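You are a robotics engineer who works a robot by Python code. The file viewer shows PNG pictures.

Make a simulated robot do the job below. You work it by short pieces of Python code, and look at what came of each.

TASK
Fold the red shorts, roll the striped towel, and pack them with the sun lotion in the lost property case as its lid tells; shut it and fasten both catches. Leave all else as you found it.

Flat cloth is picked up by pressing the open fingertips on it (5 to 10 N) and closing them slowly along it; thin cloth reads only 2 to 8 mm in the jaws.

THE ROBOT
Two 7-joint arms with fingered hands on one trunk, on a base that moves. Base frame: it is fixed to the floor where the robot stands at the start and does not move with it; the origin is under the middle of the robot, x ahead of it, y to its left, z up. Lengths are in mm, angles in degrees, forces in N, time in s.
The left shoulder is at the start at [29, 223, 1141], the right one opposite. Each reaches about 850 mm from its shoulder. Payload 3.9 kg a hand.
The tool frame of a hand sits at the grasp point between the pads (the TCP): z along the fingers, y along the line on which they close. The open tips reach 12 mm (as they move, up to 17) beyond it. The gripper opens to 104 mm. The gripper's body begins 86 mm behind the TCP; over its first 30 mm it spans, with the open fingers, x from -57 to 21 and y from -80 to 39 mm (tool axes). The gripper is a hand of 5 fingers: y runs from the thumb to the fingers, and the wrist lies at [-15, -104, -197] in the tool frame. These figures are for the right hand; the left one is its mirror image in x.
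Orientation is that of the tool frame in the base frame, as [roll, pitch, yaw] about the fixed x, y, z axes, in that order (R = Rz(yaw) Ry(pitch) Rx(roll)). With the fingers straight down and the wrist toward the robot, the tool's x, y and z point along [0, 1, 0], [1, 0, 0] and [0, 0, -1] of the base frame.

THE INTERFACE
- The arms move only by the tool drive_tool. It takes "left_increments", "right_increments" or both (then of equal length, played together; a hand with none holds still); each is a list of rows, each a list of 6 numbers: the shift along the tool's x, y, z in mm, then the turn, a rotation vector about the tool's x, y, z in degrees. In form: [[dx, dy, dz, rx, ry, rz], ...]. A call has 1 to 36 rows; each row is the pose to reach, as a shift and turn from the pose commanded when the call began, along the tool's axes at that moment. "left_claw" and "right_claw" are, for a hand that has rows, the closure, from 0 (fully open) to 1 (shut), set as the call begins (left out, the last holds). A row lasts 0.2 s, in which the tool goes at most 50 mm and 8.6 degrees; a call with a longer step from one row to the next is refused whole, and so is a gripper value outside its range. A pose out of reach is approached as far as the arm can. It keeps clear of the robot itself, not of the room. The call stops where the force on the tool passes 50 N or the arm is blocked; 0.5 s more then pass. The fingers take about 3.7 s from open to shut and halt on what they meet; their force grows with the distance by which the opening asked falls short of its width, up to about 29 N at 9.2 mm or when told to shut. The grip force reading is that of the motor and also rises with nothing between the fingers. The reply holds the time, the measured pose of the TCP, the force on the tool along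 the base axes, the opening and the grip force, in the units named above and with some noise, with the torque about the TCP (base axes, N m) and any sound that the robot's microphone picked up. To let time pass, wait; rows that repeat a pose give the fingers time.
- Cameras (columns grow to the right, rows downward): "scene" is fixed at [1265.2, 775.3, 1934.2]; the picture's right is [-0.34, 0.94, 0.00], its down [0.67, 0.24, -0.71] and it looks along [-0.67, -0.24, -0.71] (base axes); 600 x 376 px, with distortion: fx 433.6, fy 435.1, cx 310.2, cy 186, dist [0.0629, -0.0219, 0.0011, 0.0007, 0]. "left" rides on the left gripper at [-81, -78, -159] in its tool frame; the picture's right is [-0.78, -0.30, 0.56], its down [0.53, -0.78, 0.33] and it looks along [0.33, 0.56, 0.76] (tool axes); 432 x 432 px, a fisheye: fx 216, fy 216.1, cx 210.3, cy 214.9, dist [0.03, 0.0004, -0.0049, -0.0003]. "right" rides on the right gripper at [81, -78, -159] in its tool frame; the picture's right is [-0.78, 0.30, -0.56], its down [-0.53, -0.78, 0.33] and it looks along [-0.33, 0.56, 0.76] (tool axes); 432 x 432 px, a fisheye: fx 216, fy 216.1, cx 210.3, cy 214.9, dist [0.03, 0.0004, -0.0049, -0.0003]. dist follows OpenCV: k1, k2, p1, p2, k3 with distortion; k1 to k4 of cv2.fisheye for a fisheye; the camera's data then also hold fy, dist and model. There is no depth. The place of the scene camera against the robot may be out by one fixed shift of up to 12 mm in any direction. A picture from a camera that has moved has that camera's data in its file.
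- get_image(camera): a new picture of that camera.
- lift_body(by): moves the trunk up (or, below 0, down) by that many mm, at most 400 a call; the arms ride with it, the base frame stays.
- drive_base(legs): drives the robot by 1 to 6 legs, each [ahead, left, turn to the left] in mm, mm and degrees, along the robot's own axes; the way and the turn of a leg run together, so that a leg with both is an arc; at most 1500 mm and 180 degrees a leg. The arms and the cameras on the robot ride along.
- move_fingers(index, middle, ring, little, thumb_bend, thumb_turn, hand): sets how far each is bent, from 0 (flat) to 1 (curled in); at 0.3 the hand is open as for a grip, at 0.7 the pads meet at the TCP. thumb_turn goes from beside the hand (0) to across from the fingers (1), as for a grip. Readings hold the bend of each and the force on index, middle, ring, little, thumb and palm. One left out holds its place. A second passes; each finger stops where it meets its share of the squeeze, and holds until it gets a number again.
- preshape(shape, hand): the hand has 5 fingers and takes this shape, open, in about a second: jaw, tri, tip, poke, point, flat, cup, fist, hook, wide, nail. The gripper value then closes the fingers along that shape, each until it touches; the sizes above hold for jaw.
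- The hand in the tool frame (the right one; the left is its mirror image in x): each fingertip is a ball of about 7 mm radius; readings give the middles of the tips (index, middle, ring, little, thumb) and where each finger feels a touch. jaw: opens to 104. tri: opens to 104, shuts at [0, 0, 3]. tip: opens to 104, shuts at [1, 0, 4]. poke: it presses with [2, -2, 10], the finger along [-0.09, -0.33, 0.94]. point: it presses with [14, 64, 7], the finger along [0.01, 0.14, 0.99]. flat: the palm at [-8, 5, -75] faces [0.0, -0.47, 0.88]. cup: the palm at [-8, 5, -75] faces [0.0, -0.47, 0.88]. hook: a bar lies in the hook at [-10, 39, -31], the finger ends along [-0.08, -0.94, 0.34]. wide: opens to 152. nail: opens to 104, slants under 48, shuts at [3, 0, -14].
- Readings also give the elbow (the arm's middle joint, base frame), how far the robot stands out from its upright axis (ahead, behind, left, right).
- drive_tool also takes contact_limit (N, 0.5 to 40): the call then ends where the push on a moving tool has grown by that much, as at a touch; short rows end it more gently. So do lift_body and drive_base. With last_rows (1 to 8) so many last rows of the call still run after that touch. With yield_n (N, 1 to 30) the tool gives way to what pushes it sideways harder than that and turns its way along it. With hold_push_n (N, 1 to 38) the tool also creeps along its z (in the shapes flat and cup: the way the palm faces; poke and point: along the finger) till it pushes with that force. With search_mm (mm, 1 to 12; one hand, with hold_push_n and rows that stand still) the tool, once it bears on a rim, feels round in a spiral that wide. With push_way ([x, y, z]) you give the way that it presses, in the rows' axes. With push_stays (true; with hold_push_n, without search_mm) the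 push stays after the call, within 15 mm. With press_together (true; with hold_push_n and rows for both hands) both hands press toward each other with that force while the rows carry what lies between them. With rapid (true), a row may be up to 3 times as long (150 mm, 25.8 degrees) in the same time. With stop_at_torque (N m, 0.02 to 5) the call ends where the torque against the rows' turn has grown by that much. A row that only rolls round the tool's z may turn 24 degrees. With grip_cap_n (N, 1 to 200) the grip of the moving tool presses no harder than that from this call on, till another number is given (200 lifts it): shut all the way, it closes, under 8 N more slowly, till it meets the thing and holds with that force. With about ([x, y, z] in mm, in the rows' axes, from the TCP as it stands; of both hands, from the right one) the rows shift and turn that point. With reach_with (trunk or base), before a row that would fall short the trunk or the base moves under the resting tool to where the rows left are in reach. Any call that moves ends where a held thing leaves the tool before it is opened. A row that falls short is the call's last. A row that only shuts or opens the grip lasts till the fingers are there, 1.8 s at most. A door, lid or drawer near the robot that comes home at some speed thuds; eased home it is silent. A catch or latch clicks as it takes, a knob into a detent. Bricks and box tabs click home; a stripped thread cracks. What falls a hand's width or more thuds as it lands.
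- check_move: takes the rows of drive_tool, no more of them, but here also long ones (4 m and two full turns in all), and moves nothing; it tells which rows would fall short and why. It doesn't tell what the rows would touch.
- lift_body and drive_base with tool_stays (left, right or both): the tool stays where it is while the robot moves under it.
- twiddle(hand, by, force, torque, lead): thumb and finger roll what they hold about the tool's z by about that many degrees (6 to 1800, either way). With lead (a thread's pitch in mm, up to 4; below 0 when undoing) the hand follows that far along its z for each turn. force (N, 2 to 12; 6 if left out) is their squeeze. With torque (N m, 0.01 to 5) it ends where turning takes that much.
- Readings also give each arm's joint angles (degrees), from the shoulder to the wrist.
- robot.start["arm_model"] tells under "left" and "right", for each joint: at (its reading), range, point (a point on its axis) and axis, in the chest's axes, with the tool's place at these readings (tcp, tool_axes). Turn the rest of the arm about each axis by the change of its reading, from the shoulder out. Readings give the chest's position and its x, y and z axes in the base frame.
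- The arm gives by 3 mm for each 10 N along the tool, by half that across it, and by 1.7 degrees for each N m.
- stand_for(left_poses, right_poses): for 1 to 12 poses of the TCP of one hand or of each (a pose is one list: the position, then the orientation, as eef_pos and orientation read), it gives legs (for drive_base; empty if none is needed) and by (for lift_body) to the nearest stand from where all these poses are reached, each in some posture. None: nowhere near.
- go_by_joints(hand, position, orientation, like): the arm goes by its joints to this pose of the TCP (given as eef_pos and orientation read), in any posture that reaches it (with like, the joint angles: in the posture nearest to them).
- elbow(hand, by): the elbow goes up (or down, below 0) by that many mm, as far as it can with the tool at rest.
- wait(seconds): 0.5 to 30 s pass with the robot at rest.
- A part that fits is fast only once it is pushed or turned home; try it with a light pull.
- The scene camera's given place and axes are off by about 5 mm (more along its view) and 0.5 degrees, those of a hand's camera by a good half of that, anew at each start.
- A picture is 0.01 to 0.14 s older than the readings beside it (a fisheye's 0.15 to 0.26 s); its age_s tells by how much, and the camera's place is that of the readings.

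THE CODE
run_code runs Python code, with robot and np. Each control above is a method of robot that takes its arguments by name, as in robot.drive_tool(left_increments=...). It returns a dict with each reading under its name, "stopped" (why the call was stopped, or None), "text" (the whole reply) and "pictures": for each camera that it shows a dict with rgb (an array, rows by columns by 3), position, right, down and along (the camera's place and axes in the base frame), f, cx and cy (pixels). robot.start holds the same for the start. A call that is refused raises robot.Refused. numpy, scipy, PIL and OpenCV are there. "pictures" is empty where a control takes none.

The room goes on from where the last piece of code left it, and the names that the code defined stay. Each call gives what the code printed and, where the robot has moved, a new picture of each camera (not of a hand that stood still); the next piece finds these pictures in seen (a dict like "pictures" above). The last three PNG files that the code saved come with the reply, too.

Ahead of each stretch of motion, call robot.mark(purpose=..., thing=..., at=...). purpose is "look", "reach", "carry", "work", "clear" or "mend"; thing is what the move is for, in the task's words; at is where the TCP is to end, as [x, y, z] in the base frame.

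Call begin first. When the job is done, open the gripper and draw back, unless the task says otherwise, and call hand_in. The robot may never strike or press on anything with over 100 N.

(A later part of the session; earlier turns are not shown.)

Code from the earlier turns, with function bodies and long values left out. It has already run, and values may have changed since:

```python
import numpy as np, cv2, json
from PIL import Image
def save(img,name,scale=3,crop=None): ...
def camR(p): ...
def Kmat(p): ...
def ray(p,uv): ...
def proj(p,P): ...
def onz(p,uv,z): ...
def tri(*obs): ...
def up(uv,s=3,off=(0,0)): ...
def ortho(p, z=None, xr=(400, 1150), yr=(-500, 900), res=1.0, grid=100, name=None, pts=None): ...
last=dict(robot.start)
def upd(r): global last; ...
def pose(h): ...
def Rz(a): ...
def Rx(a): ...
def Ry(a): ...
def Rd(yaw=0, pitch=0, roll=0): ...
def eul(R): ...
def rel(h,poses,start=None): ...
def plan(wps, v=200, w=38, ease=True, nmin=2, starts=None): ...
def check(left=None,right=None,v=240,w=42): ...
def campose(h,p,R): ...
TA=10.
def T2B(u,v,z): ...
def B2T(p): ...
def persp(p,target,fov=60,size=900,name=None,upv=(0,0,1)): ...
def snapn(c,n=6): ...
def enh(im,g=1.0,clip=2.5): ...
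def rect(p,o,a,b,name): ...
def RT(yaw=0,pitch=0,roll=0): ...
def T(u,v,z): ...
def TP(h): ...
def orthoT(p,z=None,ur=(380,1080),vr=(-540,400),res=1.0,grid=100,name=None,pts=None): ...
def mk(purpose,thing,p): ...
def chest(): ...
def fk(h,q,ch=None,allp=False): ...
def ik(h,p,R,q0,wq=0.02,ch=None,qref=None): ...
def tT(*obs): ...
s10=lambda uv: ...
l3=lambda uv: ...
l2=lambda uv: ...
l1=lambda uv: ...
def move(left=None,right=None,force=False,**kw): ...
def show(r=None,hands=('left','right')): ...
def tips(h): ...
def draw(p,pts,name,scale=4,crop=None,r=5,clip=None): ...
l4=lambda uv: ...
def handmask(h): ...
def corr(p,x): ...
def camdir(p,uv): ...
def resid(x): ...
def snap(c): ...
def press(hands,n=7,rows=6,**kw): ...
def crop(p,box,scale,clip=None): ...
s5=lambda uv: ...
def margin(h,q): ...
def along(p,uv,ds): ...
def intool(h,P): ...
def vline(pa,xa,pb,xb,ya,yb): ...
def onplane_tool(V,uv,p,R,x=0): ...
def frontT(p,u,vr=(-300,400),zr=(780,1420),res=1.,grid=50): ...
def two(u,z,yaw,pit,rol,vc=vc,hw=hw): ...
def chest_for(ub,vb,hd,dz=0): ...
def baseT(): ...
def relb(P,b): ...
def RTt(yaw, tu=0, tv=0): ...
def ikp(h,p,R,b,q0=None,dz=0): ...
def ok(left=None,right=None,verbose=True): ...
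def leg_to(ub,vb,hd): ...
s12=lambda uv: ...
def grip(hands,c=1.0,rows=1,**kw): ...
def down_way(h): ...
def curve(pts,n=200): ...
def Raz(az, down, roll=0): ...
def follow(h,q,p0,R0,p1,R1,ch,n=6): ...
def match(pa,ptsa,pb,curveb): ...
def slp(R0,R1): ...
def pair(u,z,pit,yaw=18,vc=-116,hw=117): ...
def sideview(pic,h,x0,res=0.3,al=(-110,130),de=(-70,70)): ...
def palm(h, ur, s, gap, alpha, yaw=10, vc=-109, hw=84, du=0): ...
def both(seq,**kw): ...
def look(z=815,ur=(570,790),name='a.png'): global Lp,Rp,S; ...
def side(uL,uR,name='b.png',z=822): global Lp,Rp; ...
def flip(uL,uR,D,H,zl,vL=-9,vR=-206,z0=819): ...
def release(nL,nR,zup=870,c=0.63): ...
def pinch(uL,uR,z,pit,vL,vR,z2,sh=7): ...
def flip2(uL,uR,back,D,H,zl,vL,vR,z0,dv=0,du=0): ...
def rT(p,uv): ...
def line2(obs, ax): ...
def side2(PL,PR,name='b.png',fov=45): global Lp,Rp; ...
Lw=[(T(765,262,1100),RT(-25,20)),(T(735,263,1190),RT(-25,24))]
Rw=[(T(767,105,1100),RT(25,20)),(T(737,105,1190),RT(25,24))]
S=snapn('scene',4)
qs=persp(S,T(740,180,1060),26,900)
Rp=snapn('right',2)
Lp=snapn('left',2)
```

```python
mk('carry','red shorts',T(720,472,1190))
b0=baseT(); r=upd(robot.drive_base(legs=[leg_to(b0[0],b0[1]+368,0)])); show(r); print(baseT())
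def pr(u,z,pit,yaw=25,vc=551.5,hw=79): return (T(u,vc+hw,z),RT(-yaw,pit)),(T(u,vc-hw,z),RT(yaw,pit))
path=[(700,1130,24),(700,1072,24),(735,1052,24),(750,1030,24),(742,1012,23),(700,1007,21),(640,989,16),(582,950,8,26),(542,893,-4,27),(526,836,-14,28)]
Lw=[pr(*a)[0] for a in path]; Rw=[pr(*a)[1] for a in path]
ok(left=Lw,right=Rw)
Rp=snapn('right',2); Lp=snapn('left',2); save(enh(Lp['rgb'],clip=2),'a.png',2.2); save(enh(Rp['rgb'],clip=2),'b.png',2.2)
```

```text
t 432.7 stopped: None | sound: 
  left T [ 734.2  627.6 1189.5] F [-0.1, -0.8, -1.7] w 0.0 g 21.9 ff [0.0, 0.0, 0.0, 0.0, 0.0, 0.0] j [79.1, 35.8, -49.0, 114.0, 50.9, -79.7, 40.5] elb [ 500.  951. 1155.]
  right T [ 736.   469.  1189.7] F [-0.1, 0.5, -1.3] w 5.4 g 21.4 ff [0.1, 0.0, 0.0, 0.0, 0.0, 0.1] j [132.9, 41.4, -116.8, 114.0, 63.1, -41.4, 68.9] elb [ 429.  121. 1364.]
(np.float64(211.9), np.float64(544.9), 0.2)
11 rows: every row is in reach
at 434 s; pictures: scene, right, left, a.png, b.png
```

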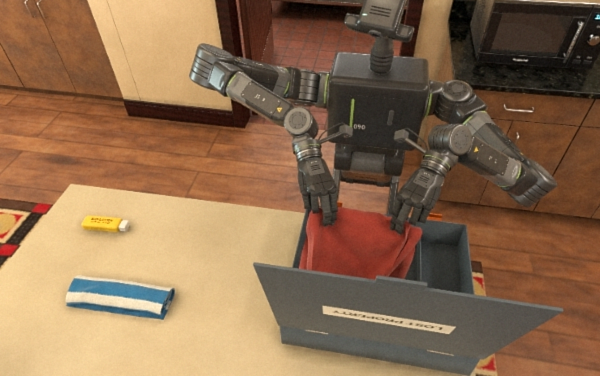

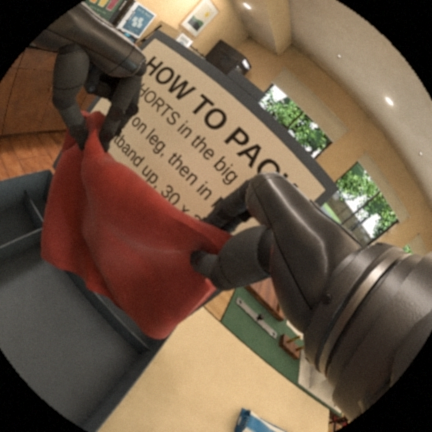

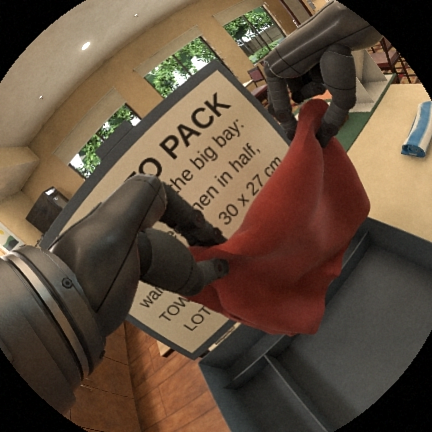

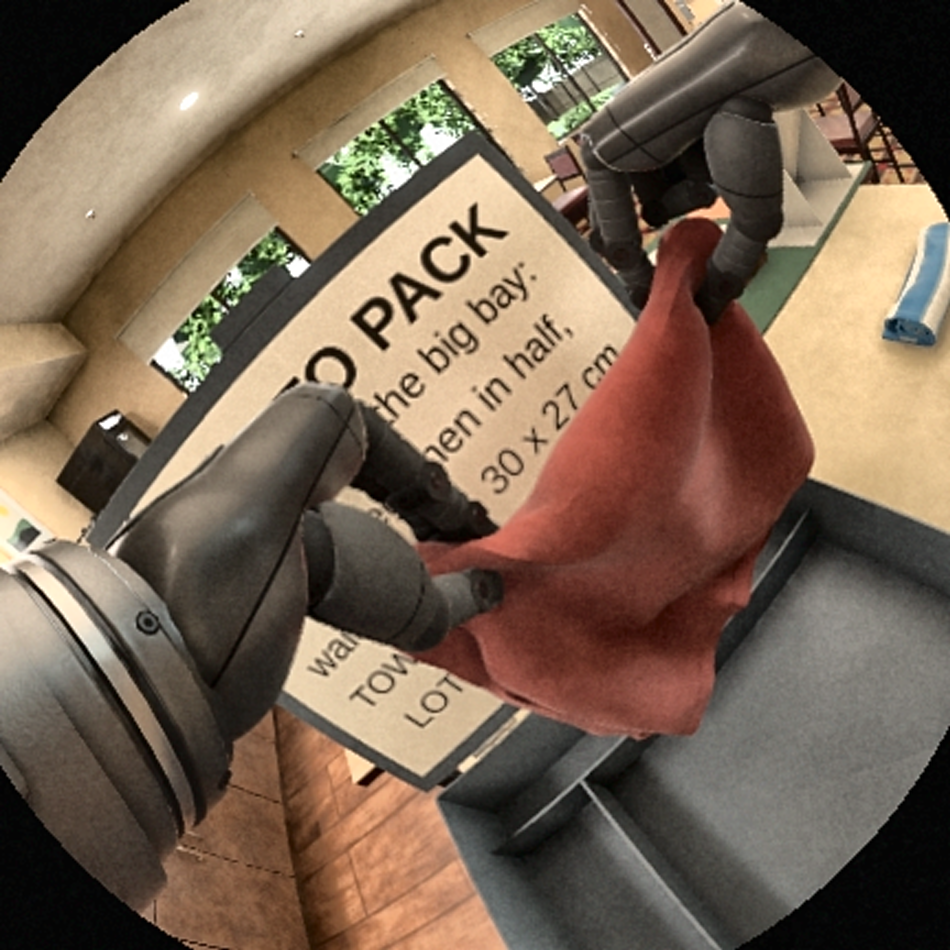

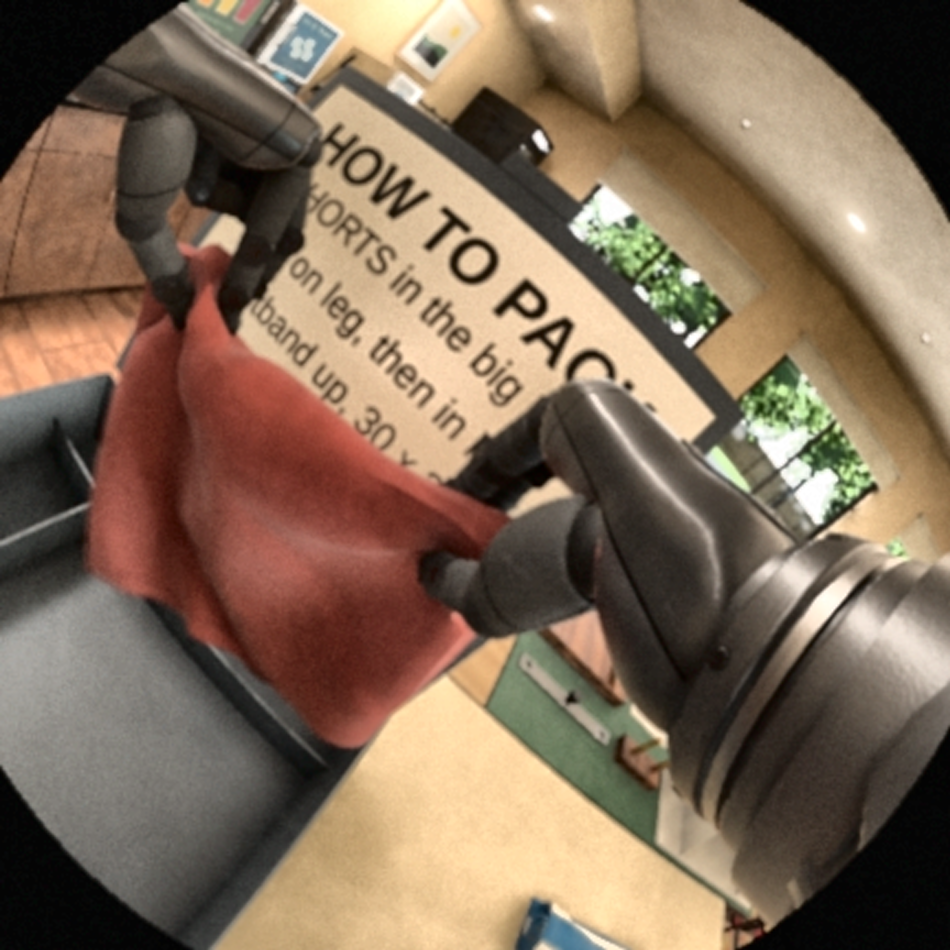

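```python
mk('carry','red shorts',T(526,472,836))
r=move(left=Lw[:8],right=Rw[:8],v=100)
Rp=snapn('right',2); Lp=snapn('left',2); save(enh(Lp['rgb'],clip=2),'a.png',2.2); save(enh(Rp['rgb'],clip=2),'b.png',2.2)
```

```text
t 438.5 stopped: None | sound: 
  left T [581.4 629.7 949.8] F [0.1, -1.8, -1.1] w 0.0 g 21.8 ff [0.0, 0.0, 0.0, 0.0, 0.1, 0.0] j [49.5, 44.1, -62.3, 139.1, 29.9, -82.3, 54.3] elb [ 420.  986. 1041.]
  right T [581.6 472.3 950.2] F [0.0, 1.4, -0.8] w 5.4 g 22.3 ff [0.1, 0.1, 0.0, 0.0, 0.1, 0.0] j [106.0, 40.6, -122.5, 138.6, 30.0, -60.4, 94.5] elb [ 484.  125. 1255.]
  >> ["left joints allow a turn about the tool's z of: [240.0, -40.0]", "right joints allow a turn about the tool's z of: [90.0, -50.0]"]
at 439 s; pictures: scene, right, left, a.png, b.png
```

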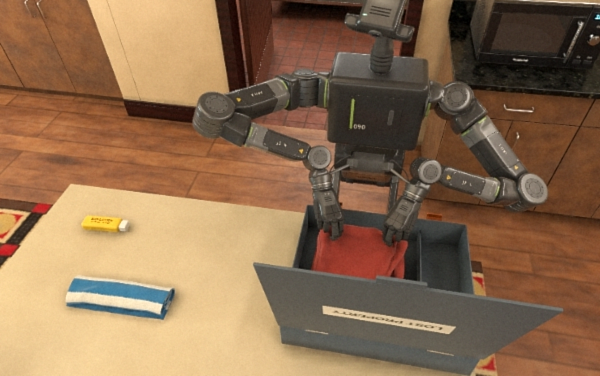

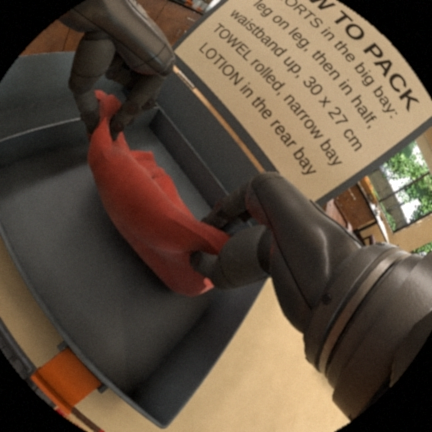

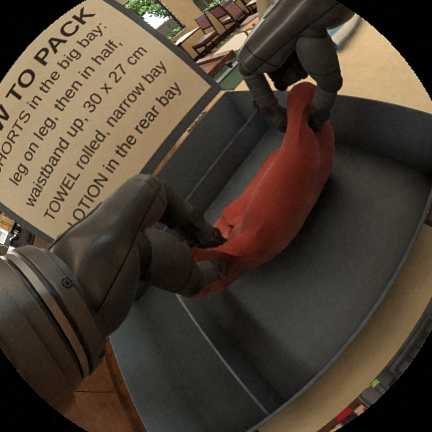

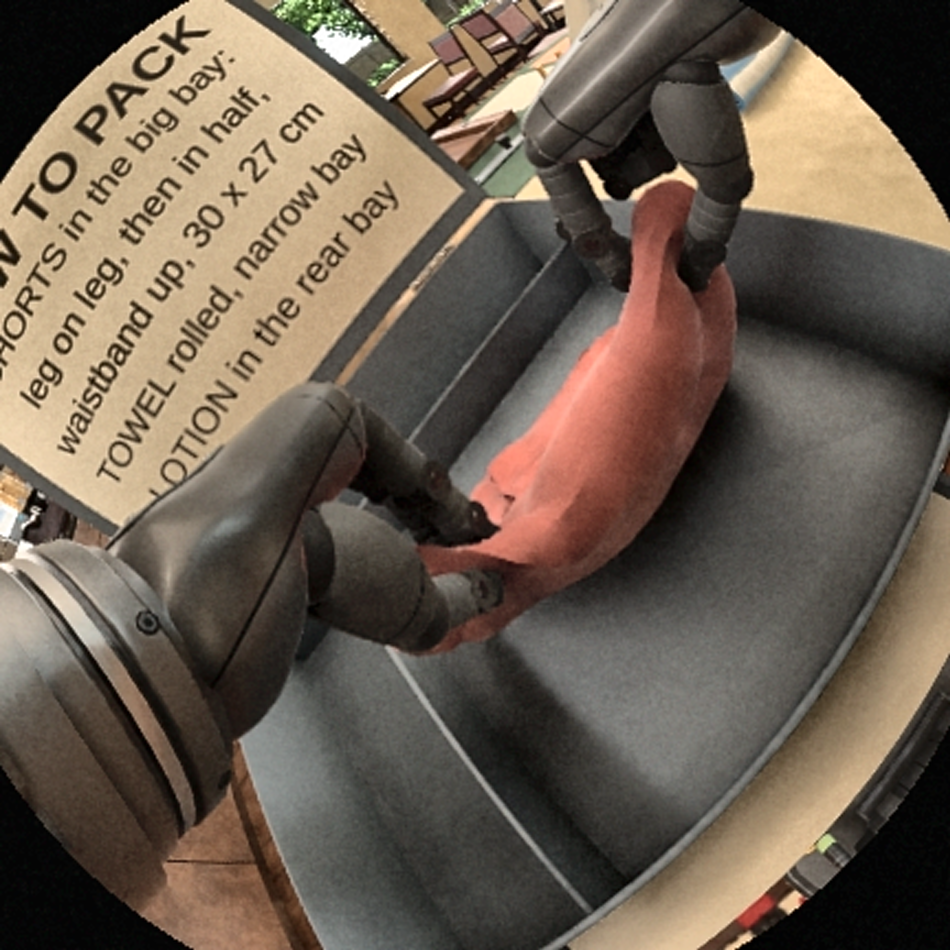

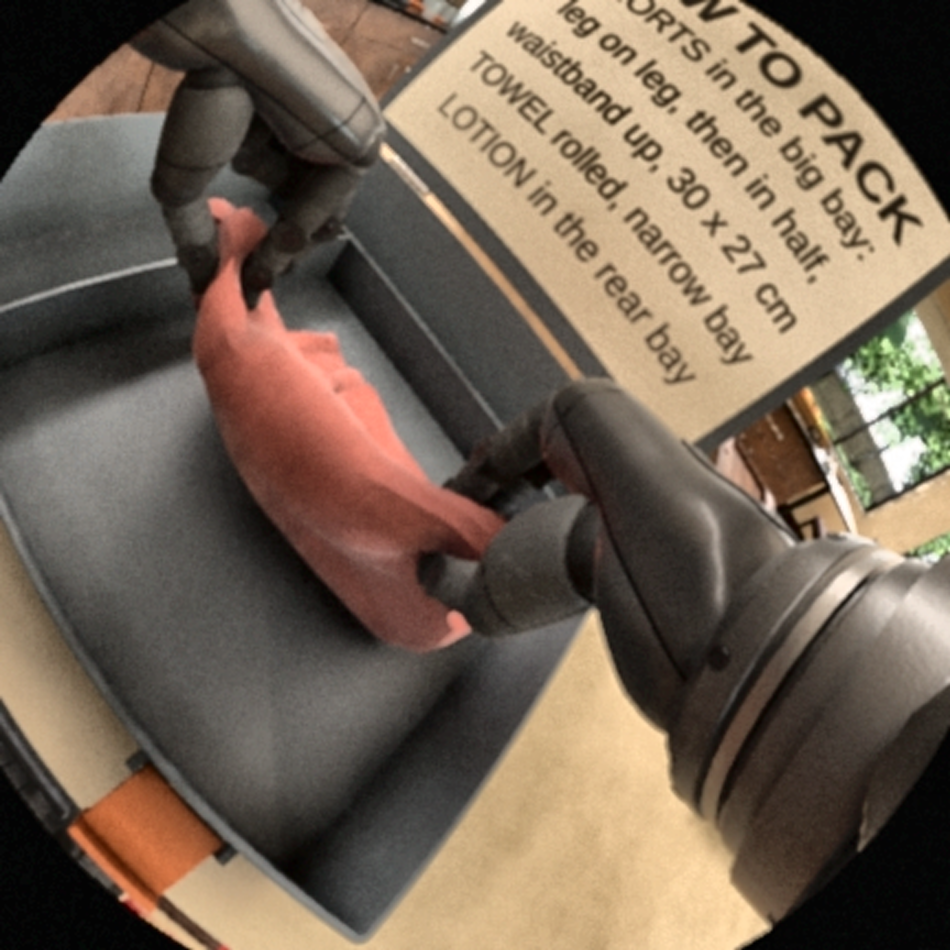

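```python
print(B2T(onz(Rp,up((335,338),2.2),820)).round(),B2T(onz(Rp,up((360,372),2.2),830)).round(),B2T(onz(Lp,up((597,340),2.2),830)).round(),B2T(onz(Lp,up((490,462),2.2),830)).round())
path=[(545,897,-3,27),(528,858,-11,28),(525,836,-14,28)]
Lw=[pr(*a)[0] for a in path]; Rw=[pr(*a)[1] for a in path]
r=move(left=Lw,right=Rw,v=70,w=20)
Rp=snapn('right',3); Lp=snapn('left',3); save(enh(Lp['rgb'],clip=2),'a.png',2.2); save(enh(Rp['rgb'],clip=2),'b.png',2.2)
S=snapn('scene',8); Image.fromarray(enh(persp(S,T(560,560,850),20,900,upv=tuple(Rz(TA)@np.array([-1,0,0.])))['rgb'],clip=2.5)).save('c.png')
```

```text
[732. 648. 820.] [722. 606. 830.] [712. 453. 830.] [726. 585. 830.]
t 441.7 stopped: None | sound: 
  left T [524.3 630.2 837. ] F [1.0, -4.2, 0.1] w 0.0 g 21.5 ff [0.1, 0.0, 0.0, 0.0, 0.0, 0.0] j [44.9, 38.7, -71.8, 128.2, 36.4, -86.0, 51.0] elb [ 417.  961. 1012.]
  right T [525.3 473.3 836.9] F [-0.8, 4.5, 1.4] w 4.2 g 22.4 ff [0.0, 0.1, 0.0, 0.1, 0.0, 0.0] j [93.9, 30.6, -125.7, 127.8, 42.6, -58.0, 87.1] elb [ 520.  172. 1203.]
  >> ["left joints allow a turn about the tool's z of: [230.0, -100.0]", "right joints allow a turn about the tool's z of: [100.0, -40.0]"]
at 442 s; pictures: scene, right, left, a.png, b.png, c.png
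```

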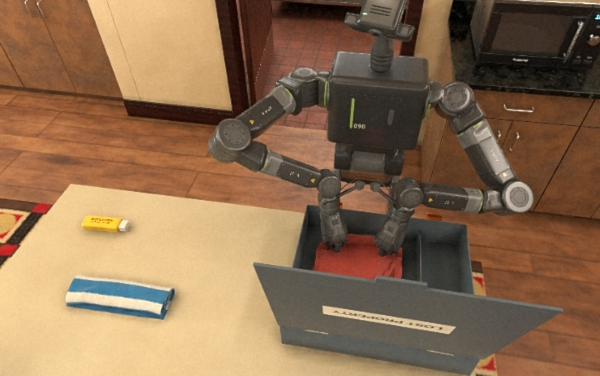

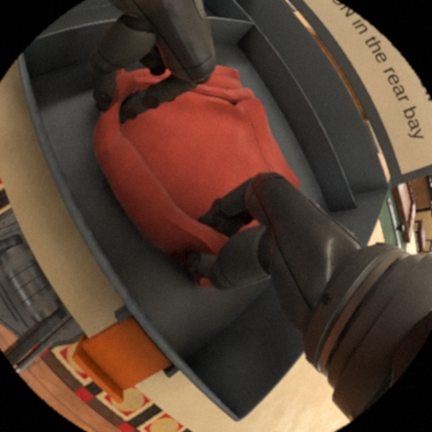

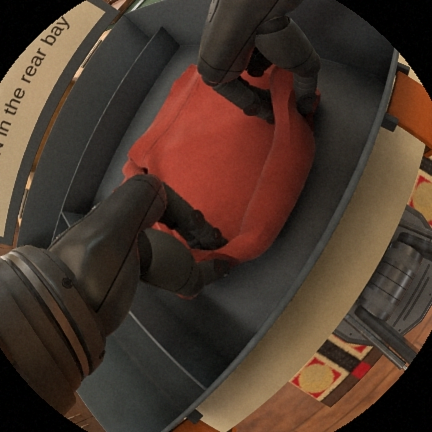

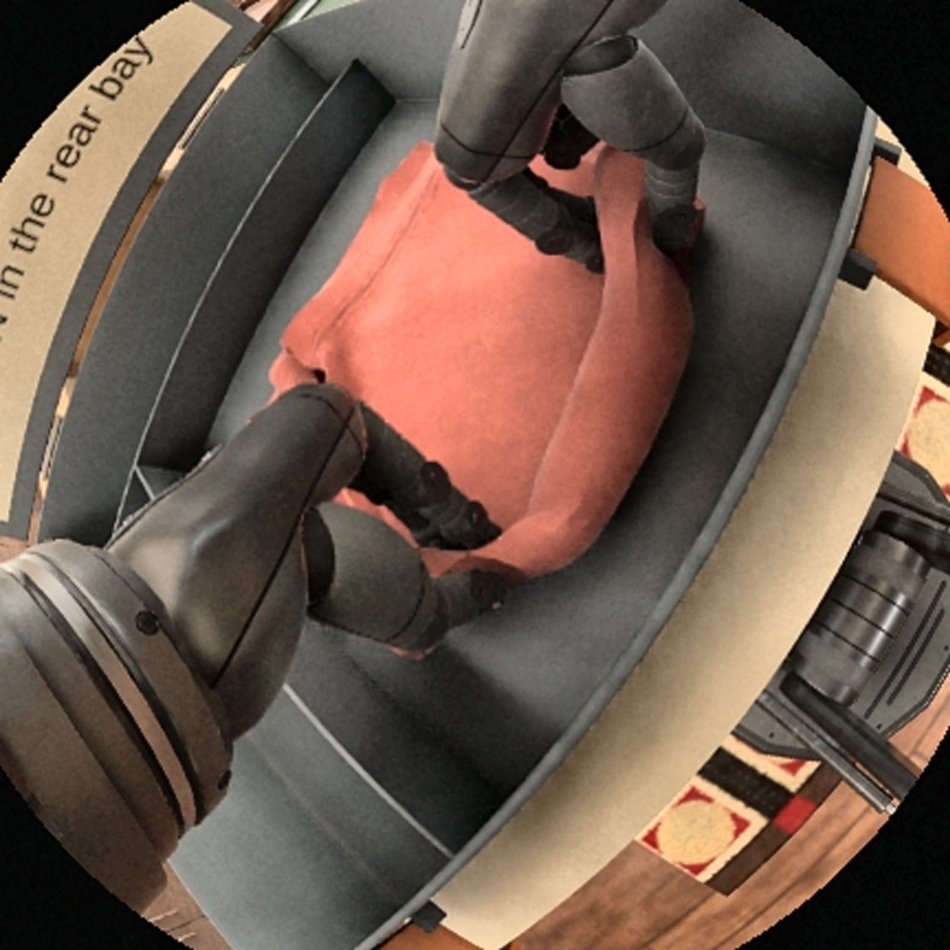

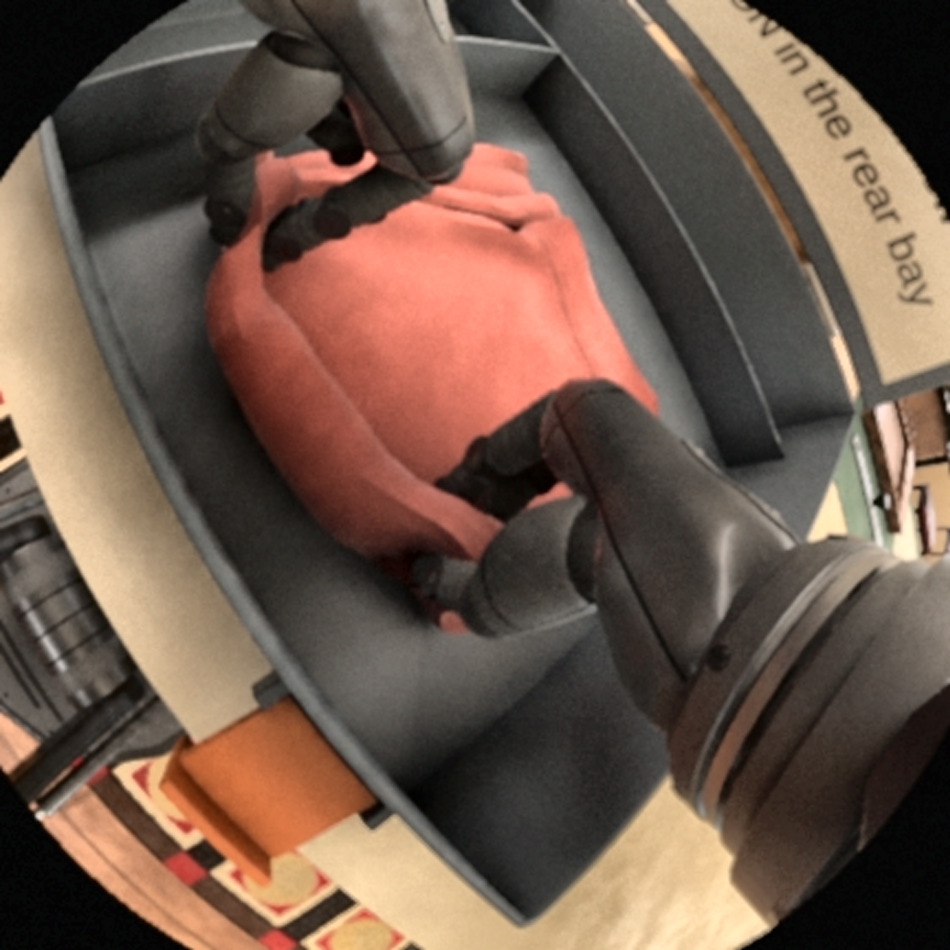

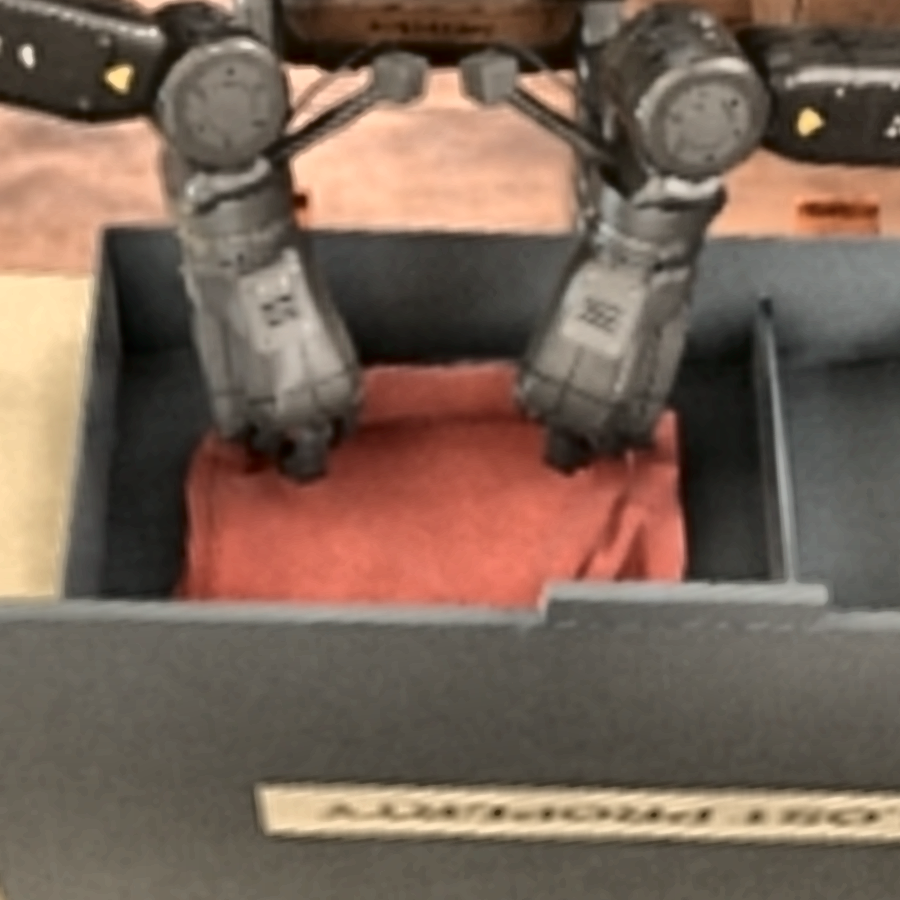

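```python
import inspect
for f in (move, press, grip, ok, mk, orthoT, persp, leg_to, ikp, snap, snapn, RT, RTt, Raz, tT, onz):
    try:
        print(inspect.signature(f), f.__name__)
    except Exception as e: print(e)
S=snap('scene'); PL=snap('left'); PR=snap('right')
from PIL import Image
Image.fromarray(S['rgb']).resize((1200,752),Image.LANCZOS).save('a.png')
Image.fromarray(np.hstack([PL['rgb'],PR['rgb']])).resize((1728,864),Image.LANCZOS).save('b.png')
for h in ('left','right'):
    p,R=pose(h); print(h,B2T(p).round(1)); print(np.array([B2T(t) for t in tips(h)]).round(0))
```

```text
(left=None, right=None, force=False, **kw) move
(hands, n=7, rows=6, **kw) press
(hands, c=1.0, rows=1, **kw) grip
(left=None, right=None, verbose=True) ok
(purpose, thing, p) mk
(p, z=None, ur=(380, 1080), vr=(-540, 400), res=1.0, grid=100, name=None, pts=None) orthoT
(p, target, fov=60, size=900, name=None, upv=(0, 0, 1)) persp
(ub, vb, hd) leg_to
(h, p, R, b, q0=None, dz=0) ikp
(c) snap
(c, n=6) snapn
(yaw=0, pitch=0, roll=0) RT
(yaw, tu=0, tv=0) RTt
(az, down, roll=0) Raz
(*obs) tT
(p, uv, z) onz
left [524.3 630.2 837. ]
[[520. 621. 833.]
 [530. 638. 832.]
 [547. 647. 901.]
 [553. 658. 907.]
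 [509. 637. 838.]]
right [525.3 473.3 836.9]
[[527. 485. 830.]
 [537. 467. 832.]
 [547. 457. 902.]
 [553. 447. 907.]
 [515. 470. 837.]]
at 442 s; pictures: a.png, b.png
```

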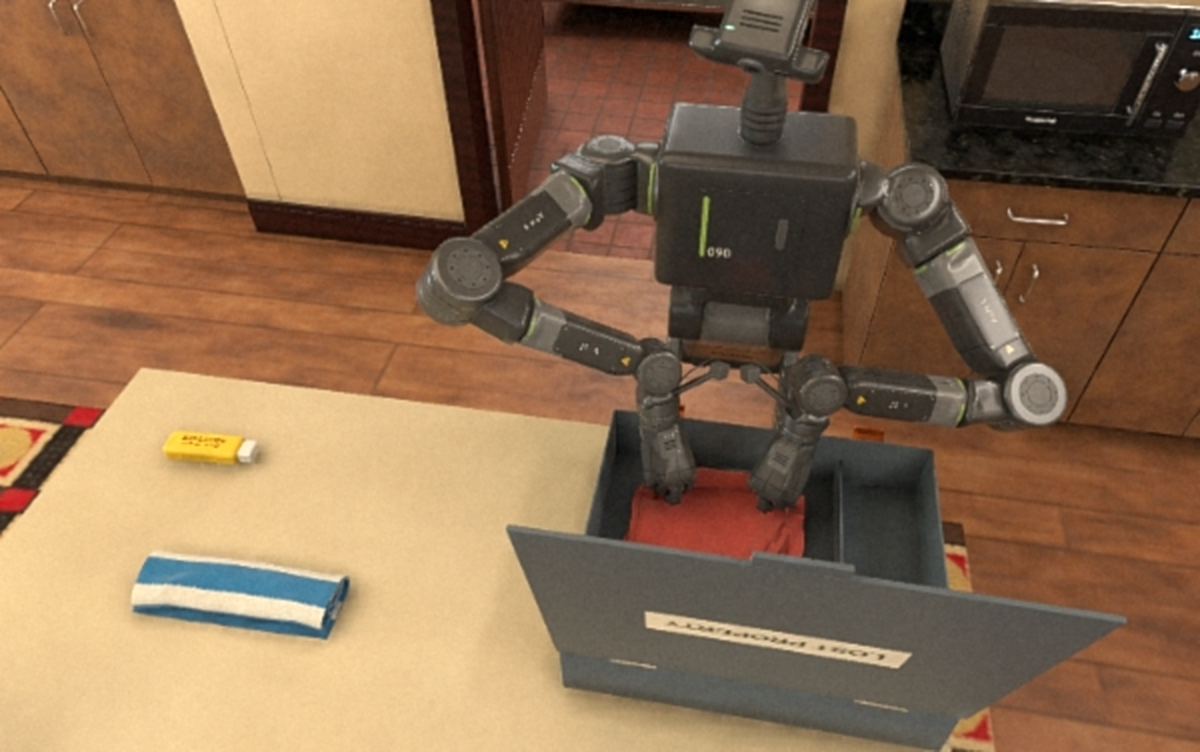

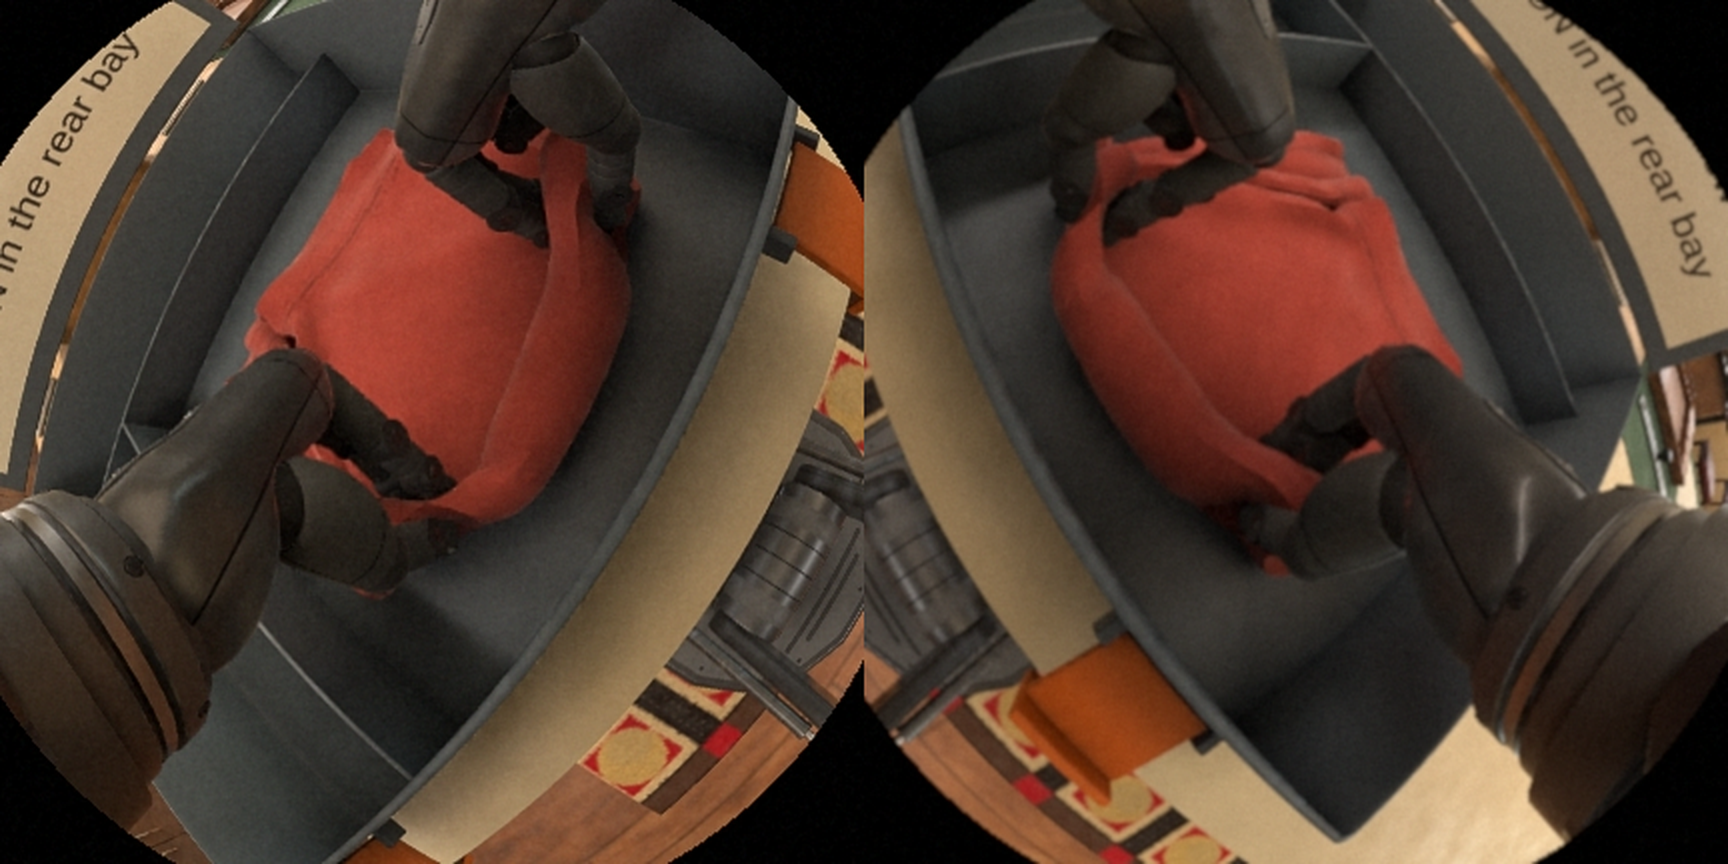

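```python
PL=snapn('left'); PR=snapn('right')
a=persp(PL,T(520,550,835),fov=70,size=800); b=persp(PR,T(520,550,835),fov=70,size=800)
print(type(a))
def rgbof(x): return x['rgb'] if isinstance(x,dict) else np.asarray(x)
Image.fromarray(np.hstack([rgbof(a),rgbof(b)]).astype(np.uint8)).save('a.png')
print(B2T(np.array(PL['position'])),B2T(np.array(PR['position'])))
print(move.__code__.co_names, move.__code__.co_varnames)
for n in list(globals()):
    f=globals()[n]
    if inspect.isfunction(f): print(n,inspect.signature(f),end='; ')
```

```text
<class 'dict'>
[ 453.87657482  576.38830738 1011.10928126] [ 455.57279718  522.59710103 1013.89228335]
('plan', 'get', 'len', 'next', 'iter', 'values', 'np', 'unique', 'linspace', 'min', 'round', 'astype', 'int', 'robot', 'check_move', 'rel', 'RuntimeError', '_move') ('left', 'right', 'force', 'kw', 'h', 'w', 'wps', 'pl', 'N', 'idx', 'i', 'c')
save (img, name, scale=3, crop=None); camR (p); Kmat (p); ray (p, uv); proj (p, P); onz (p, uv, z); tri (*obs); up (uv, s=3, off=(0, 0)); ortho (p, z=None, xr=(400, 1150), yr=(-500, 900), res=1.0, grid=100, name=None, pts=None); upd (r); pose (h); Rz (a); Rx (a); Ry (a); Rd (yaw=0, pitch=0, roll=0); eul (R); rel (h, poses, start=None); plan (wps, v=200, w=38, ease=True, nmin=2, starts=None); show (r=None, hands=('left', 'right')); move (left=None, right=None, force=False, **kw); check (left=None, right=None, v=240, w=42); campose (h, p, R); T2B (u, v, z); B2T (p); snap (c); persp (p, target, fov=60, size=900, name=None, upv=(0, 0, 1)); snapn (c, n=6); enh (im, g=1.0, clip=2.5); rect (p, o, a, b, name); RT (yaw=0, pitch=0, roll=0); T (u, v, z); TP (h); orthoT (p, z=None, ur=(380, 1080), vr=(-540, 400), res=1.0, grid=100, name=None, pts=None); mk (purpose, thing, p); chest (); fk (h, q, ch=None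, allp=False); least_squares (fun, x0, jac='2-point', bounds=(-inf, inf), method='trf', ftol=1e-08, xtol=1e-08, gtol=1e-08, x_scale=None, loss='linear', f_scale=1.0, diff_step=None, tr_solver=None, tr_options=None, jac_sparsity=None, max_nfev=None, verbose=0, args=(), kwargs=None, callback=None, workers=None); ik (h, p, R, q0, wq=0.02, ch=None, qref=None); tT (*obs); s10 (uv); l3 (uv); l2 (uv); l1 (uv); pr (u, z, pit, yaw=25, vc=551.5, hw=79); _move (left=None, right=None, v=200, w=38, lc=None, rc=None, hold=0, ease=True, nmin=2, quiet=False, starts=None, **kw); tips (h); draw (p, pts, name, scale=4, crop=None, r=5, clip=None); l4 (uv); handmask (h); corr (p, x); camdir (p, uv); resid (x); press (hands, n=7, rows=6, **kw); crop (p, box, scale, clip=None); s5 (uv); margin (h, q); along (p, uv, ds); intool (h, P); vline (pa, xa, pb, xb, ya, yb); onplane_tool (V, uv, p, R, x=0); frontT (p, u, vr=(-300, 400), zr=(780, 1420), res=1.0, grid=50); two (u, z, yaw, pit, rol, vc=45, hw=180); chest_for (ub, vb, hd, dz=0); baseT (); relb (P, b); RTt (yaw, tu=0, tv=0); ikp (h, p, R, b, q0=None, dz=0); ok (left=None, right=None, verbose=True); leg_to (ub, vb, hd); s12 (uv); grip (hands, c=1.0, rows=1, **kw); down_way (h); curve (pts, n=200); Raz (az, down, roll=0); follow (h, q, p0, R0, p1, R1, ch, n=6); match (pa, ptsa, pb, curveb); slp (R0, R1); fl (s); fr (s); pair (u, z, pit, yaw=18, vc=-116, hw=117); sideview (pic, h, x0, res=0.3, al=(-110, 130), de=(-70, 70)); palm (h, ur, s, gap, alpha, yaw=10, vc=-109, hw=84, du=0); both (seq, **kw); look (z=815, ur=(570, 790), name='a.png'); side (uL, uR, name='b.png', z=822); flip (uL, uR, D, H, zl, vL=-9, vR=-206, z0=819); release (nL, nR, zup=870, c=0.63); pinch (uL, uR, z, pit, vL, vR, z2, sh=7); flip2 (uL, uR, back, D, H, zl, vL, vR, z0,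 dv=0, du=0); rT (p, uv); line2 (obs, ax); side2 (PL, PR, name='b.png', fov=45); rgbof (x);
at 442 s; pictures: a.png
```

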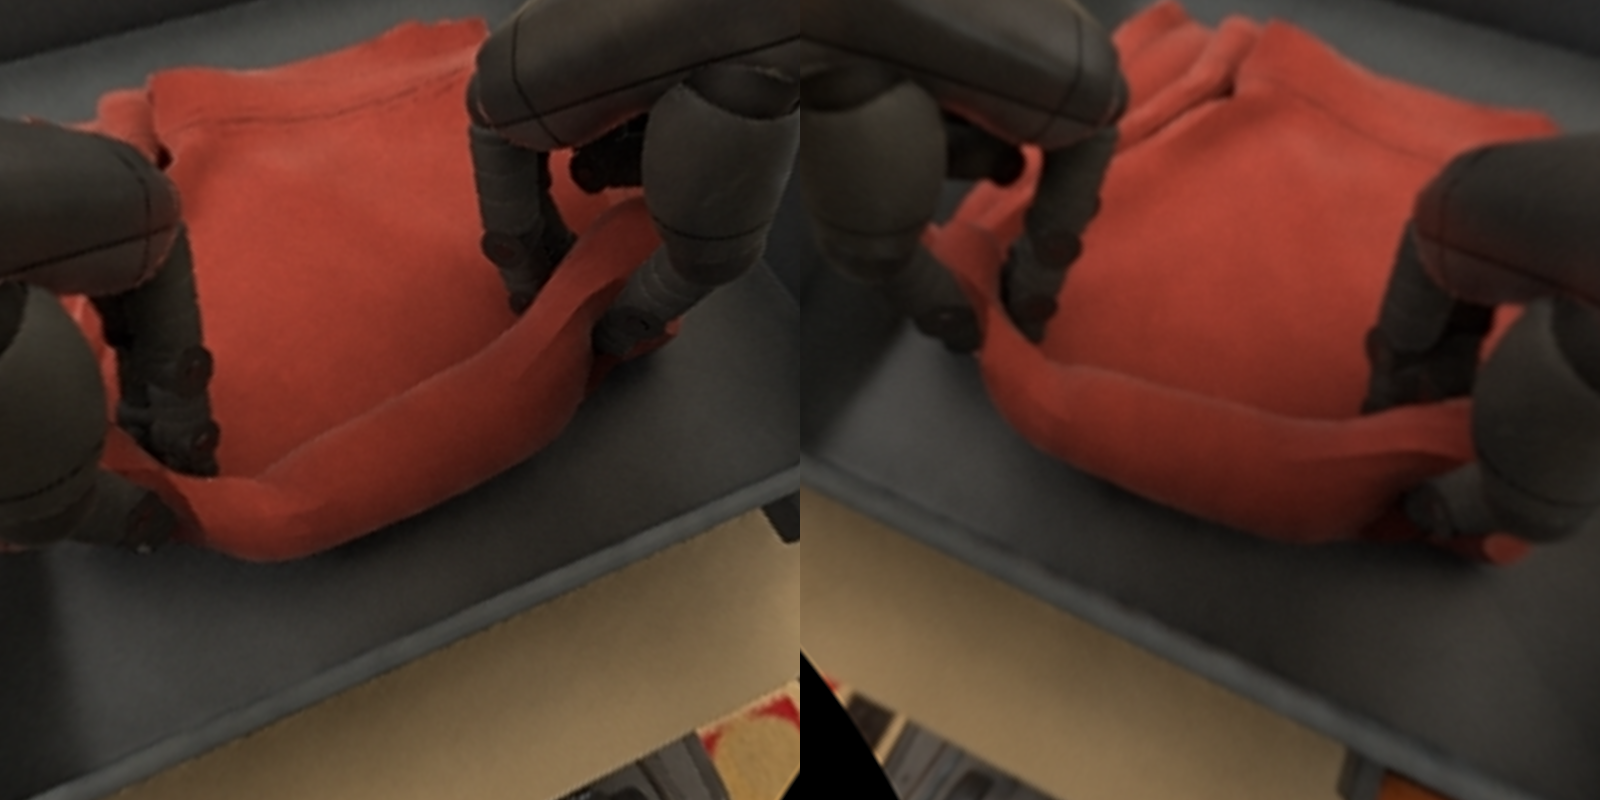

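```python
mk('clear','red shorts',T(500,640,990))
w=[pr(513,838,-14,28),pr(510,846,-14,28),pr(502,870,-14,28),pr(498,915,-14,28,hw=83),pr(520,985,-10,28,hw=95)]
L=[x[0] for x in w]; R_=[x[1] for x in w]
move(left=L[:2],right=R_[:2],v=22,lc=0.7,rc=0.7,quiet=True,grip_cap_n=200)
move(left=L[2:],right=R_[2:],v=110)
PL=snapn('left'); PR=snapn('right')
a=persp(PL,T(600,550,815),fov=90,size=800); b=persp(PR,T(600,550,815),fov=90,size=800)
Image.fromarray(np.hstack([rgbof(a),rgbof(b)]).astype(np.uint8)).save('a.png')
```

```text
t 446.5 stopped: None | sound: 
  left T [519.2 646.7 985.3] F [-0.2, -0.3, -0.4] w 32.1 g 0.0 ff [0.1, 0.0, 0.1, 0.0, 0.0, 0.0] j [62.1, 40.6, -59.8, 141.0, 58.7, -100.3, 58.3] elb [ 461.  971. 1082.]
  right T [519.2 456.4 984.7] F [0.1, 0.4, -0.2] w 31.5 g 0.2 ff [0.0, 0.0, 0.0, 0.0, 0.0, 0.1] j [115.0, 40.8, -115.3, 140.7, 66.2, -62.5, 79.0] elb [ 471.  124. 1297.]
  >> ["left joints allow a turn about the tool's z of: [230.0, -100.0]", "right joints allow a turn about the tool's z of: [140.0, -240.0]"]
at 446 s; pictures: scene, right, left, a.png
```

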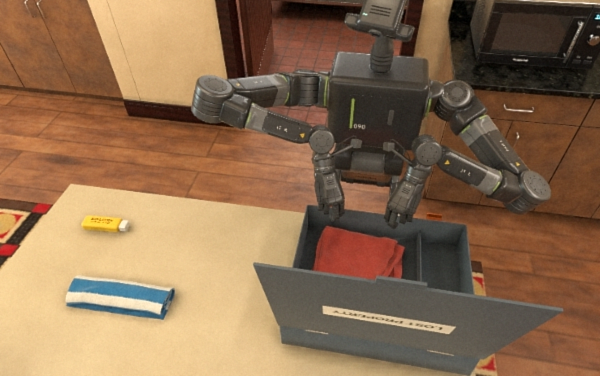

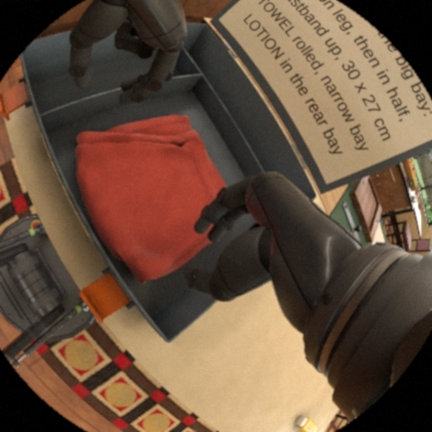

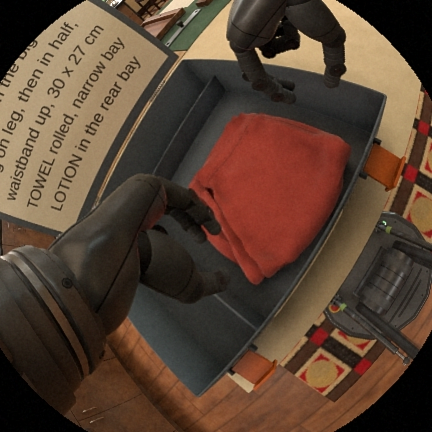

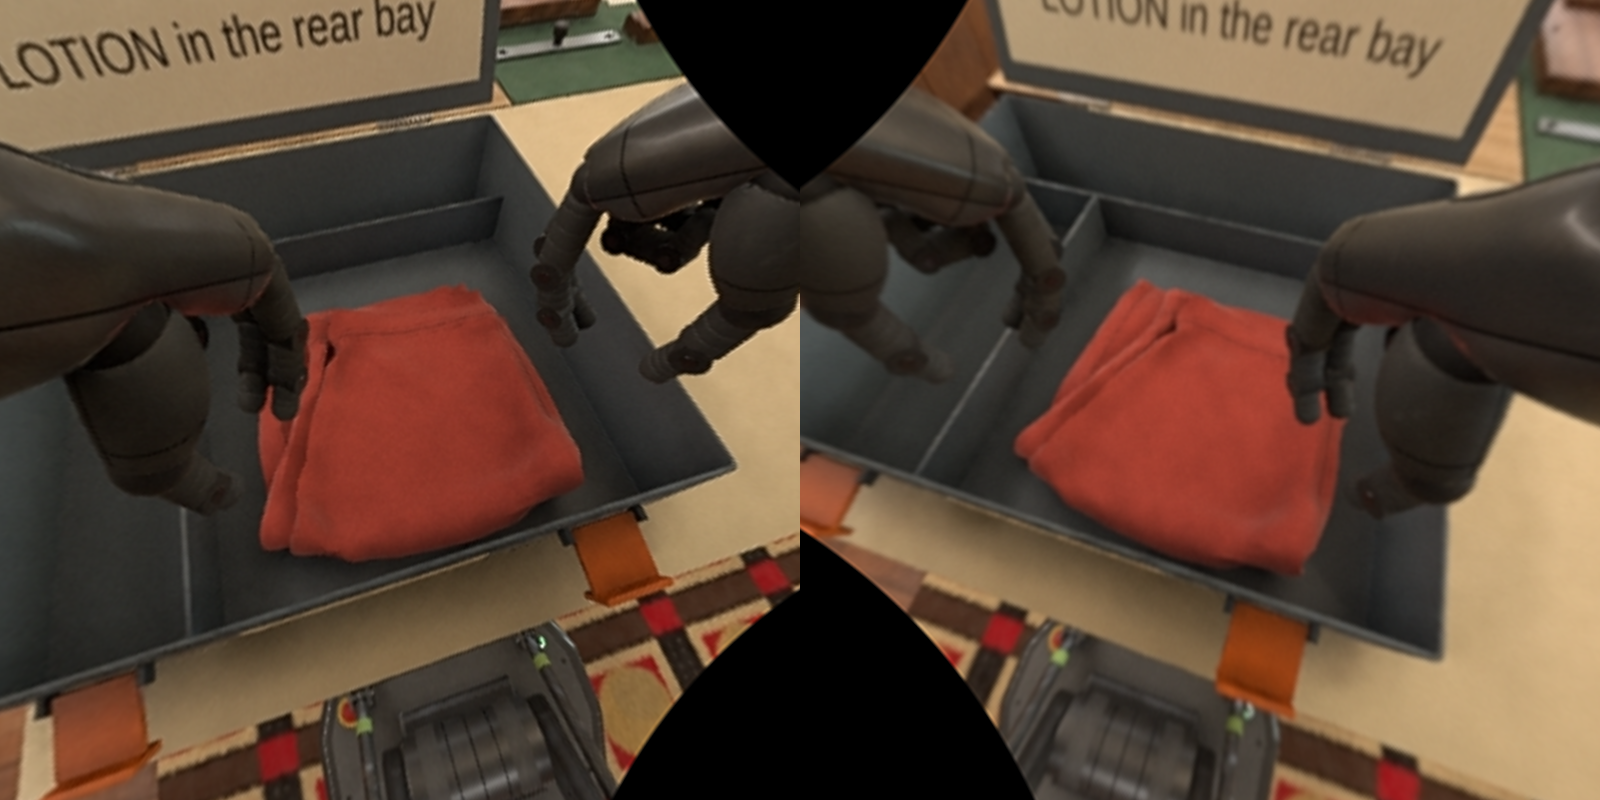

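```python
a=orthoT(PL,z=815,ur=(420,880),vr=(350,800),res=0.6,grid=50); b=orthoT(PR,z=815,ur=(420,880),vr=(350,800),res=0.6,grid=50)
print(type(a))
A=np.asarray(rgbof(a)); B=np.asarray(rgbof(b))
Image.fromarray(np.hstack([A,B]).astype(np.uint8)).save('a.png')
S=snapn('scene',8)
c=orthoT(S,z=822,ur=(450,900),vr=(-450,100),res=0.5,grid=50); Image.fromarray(np.asarray(rgbof(c)).astype(np.uint8)).save('b.png')
```

```text
<class 'numpy.ndarray'>
at 446 s; pictures: a.png, b.png
```

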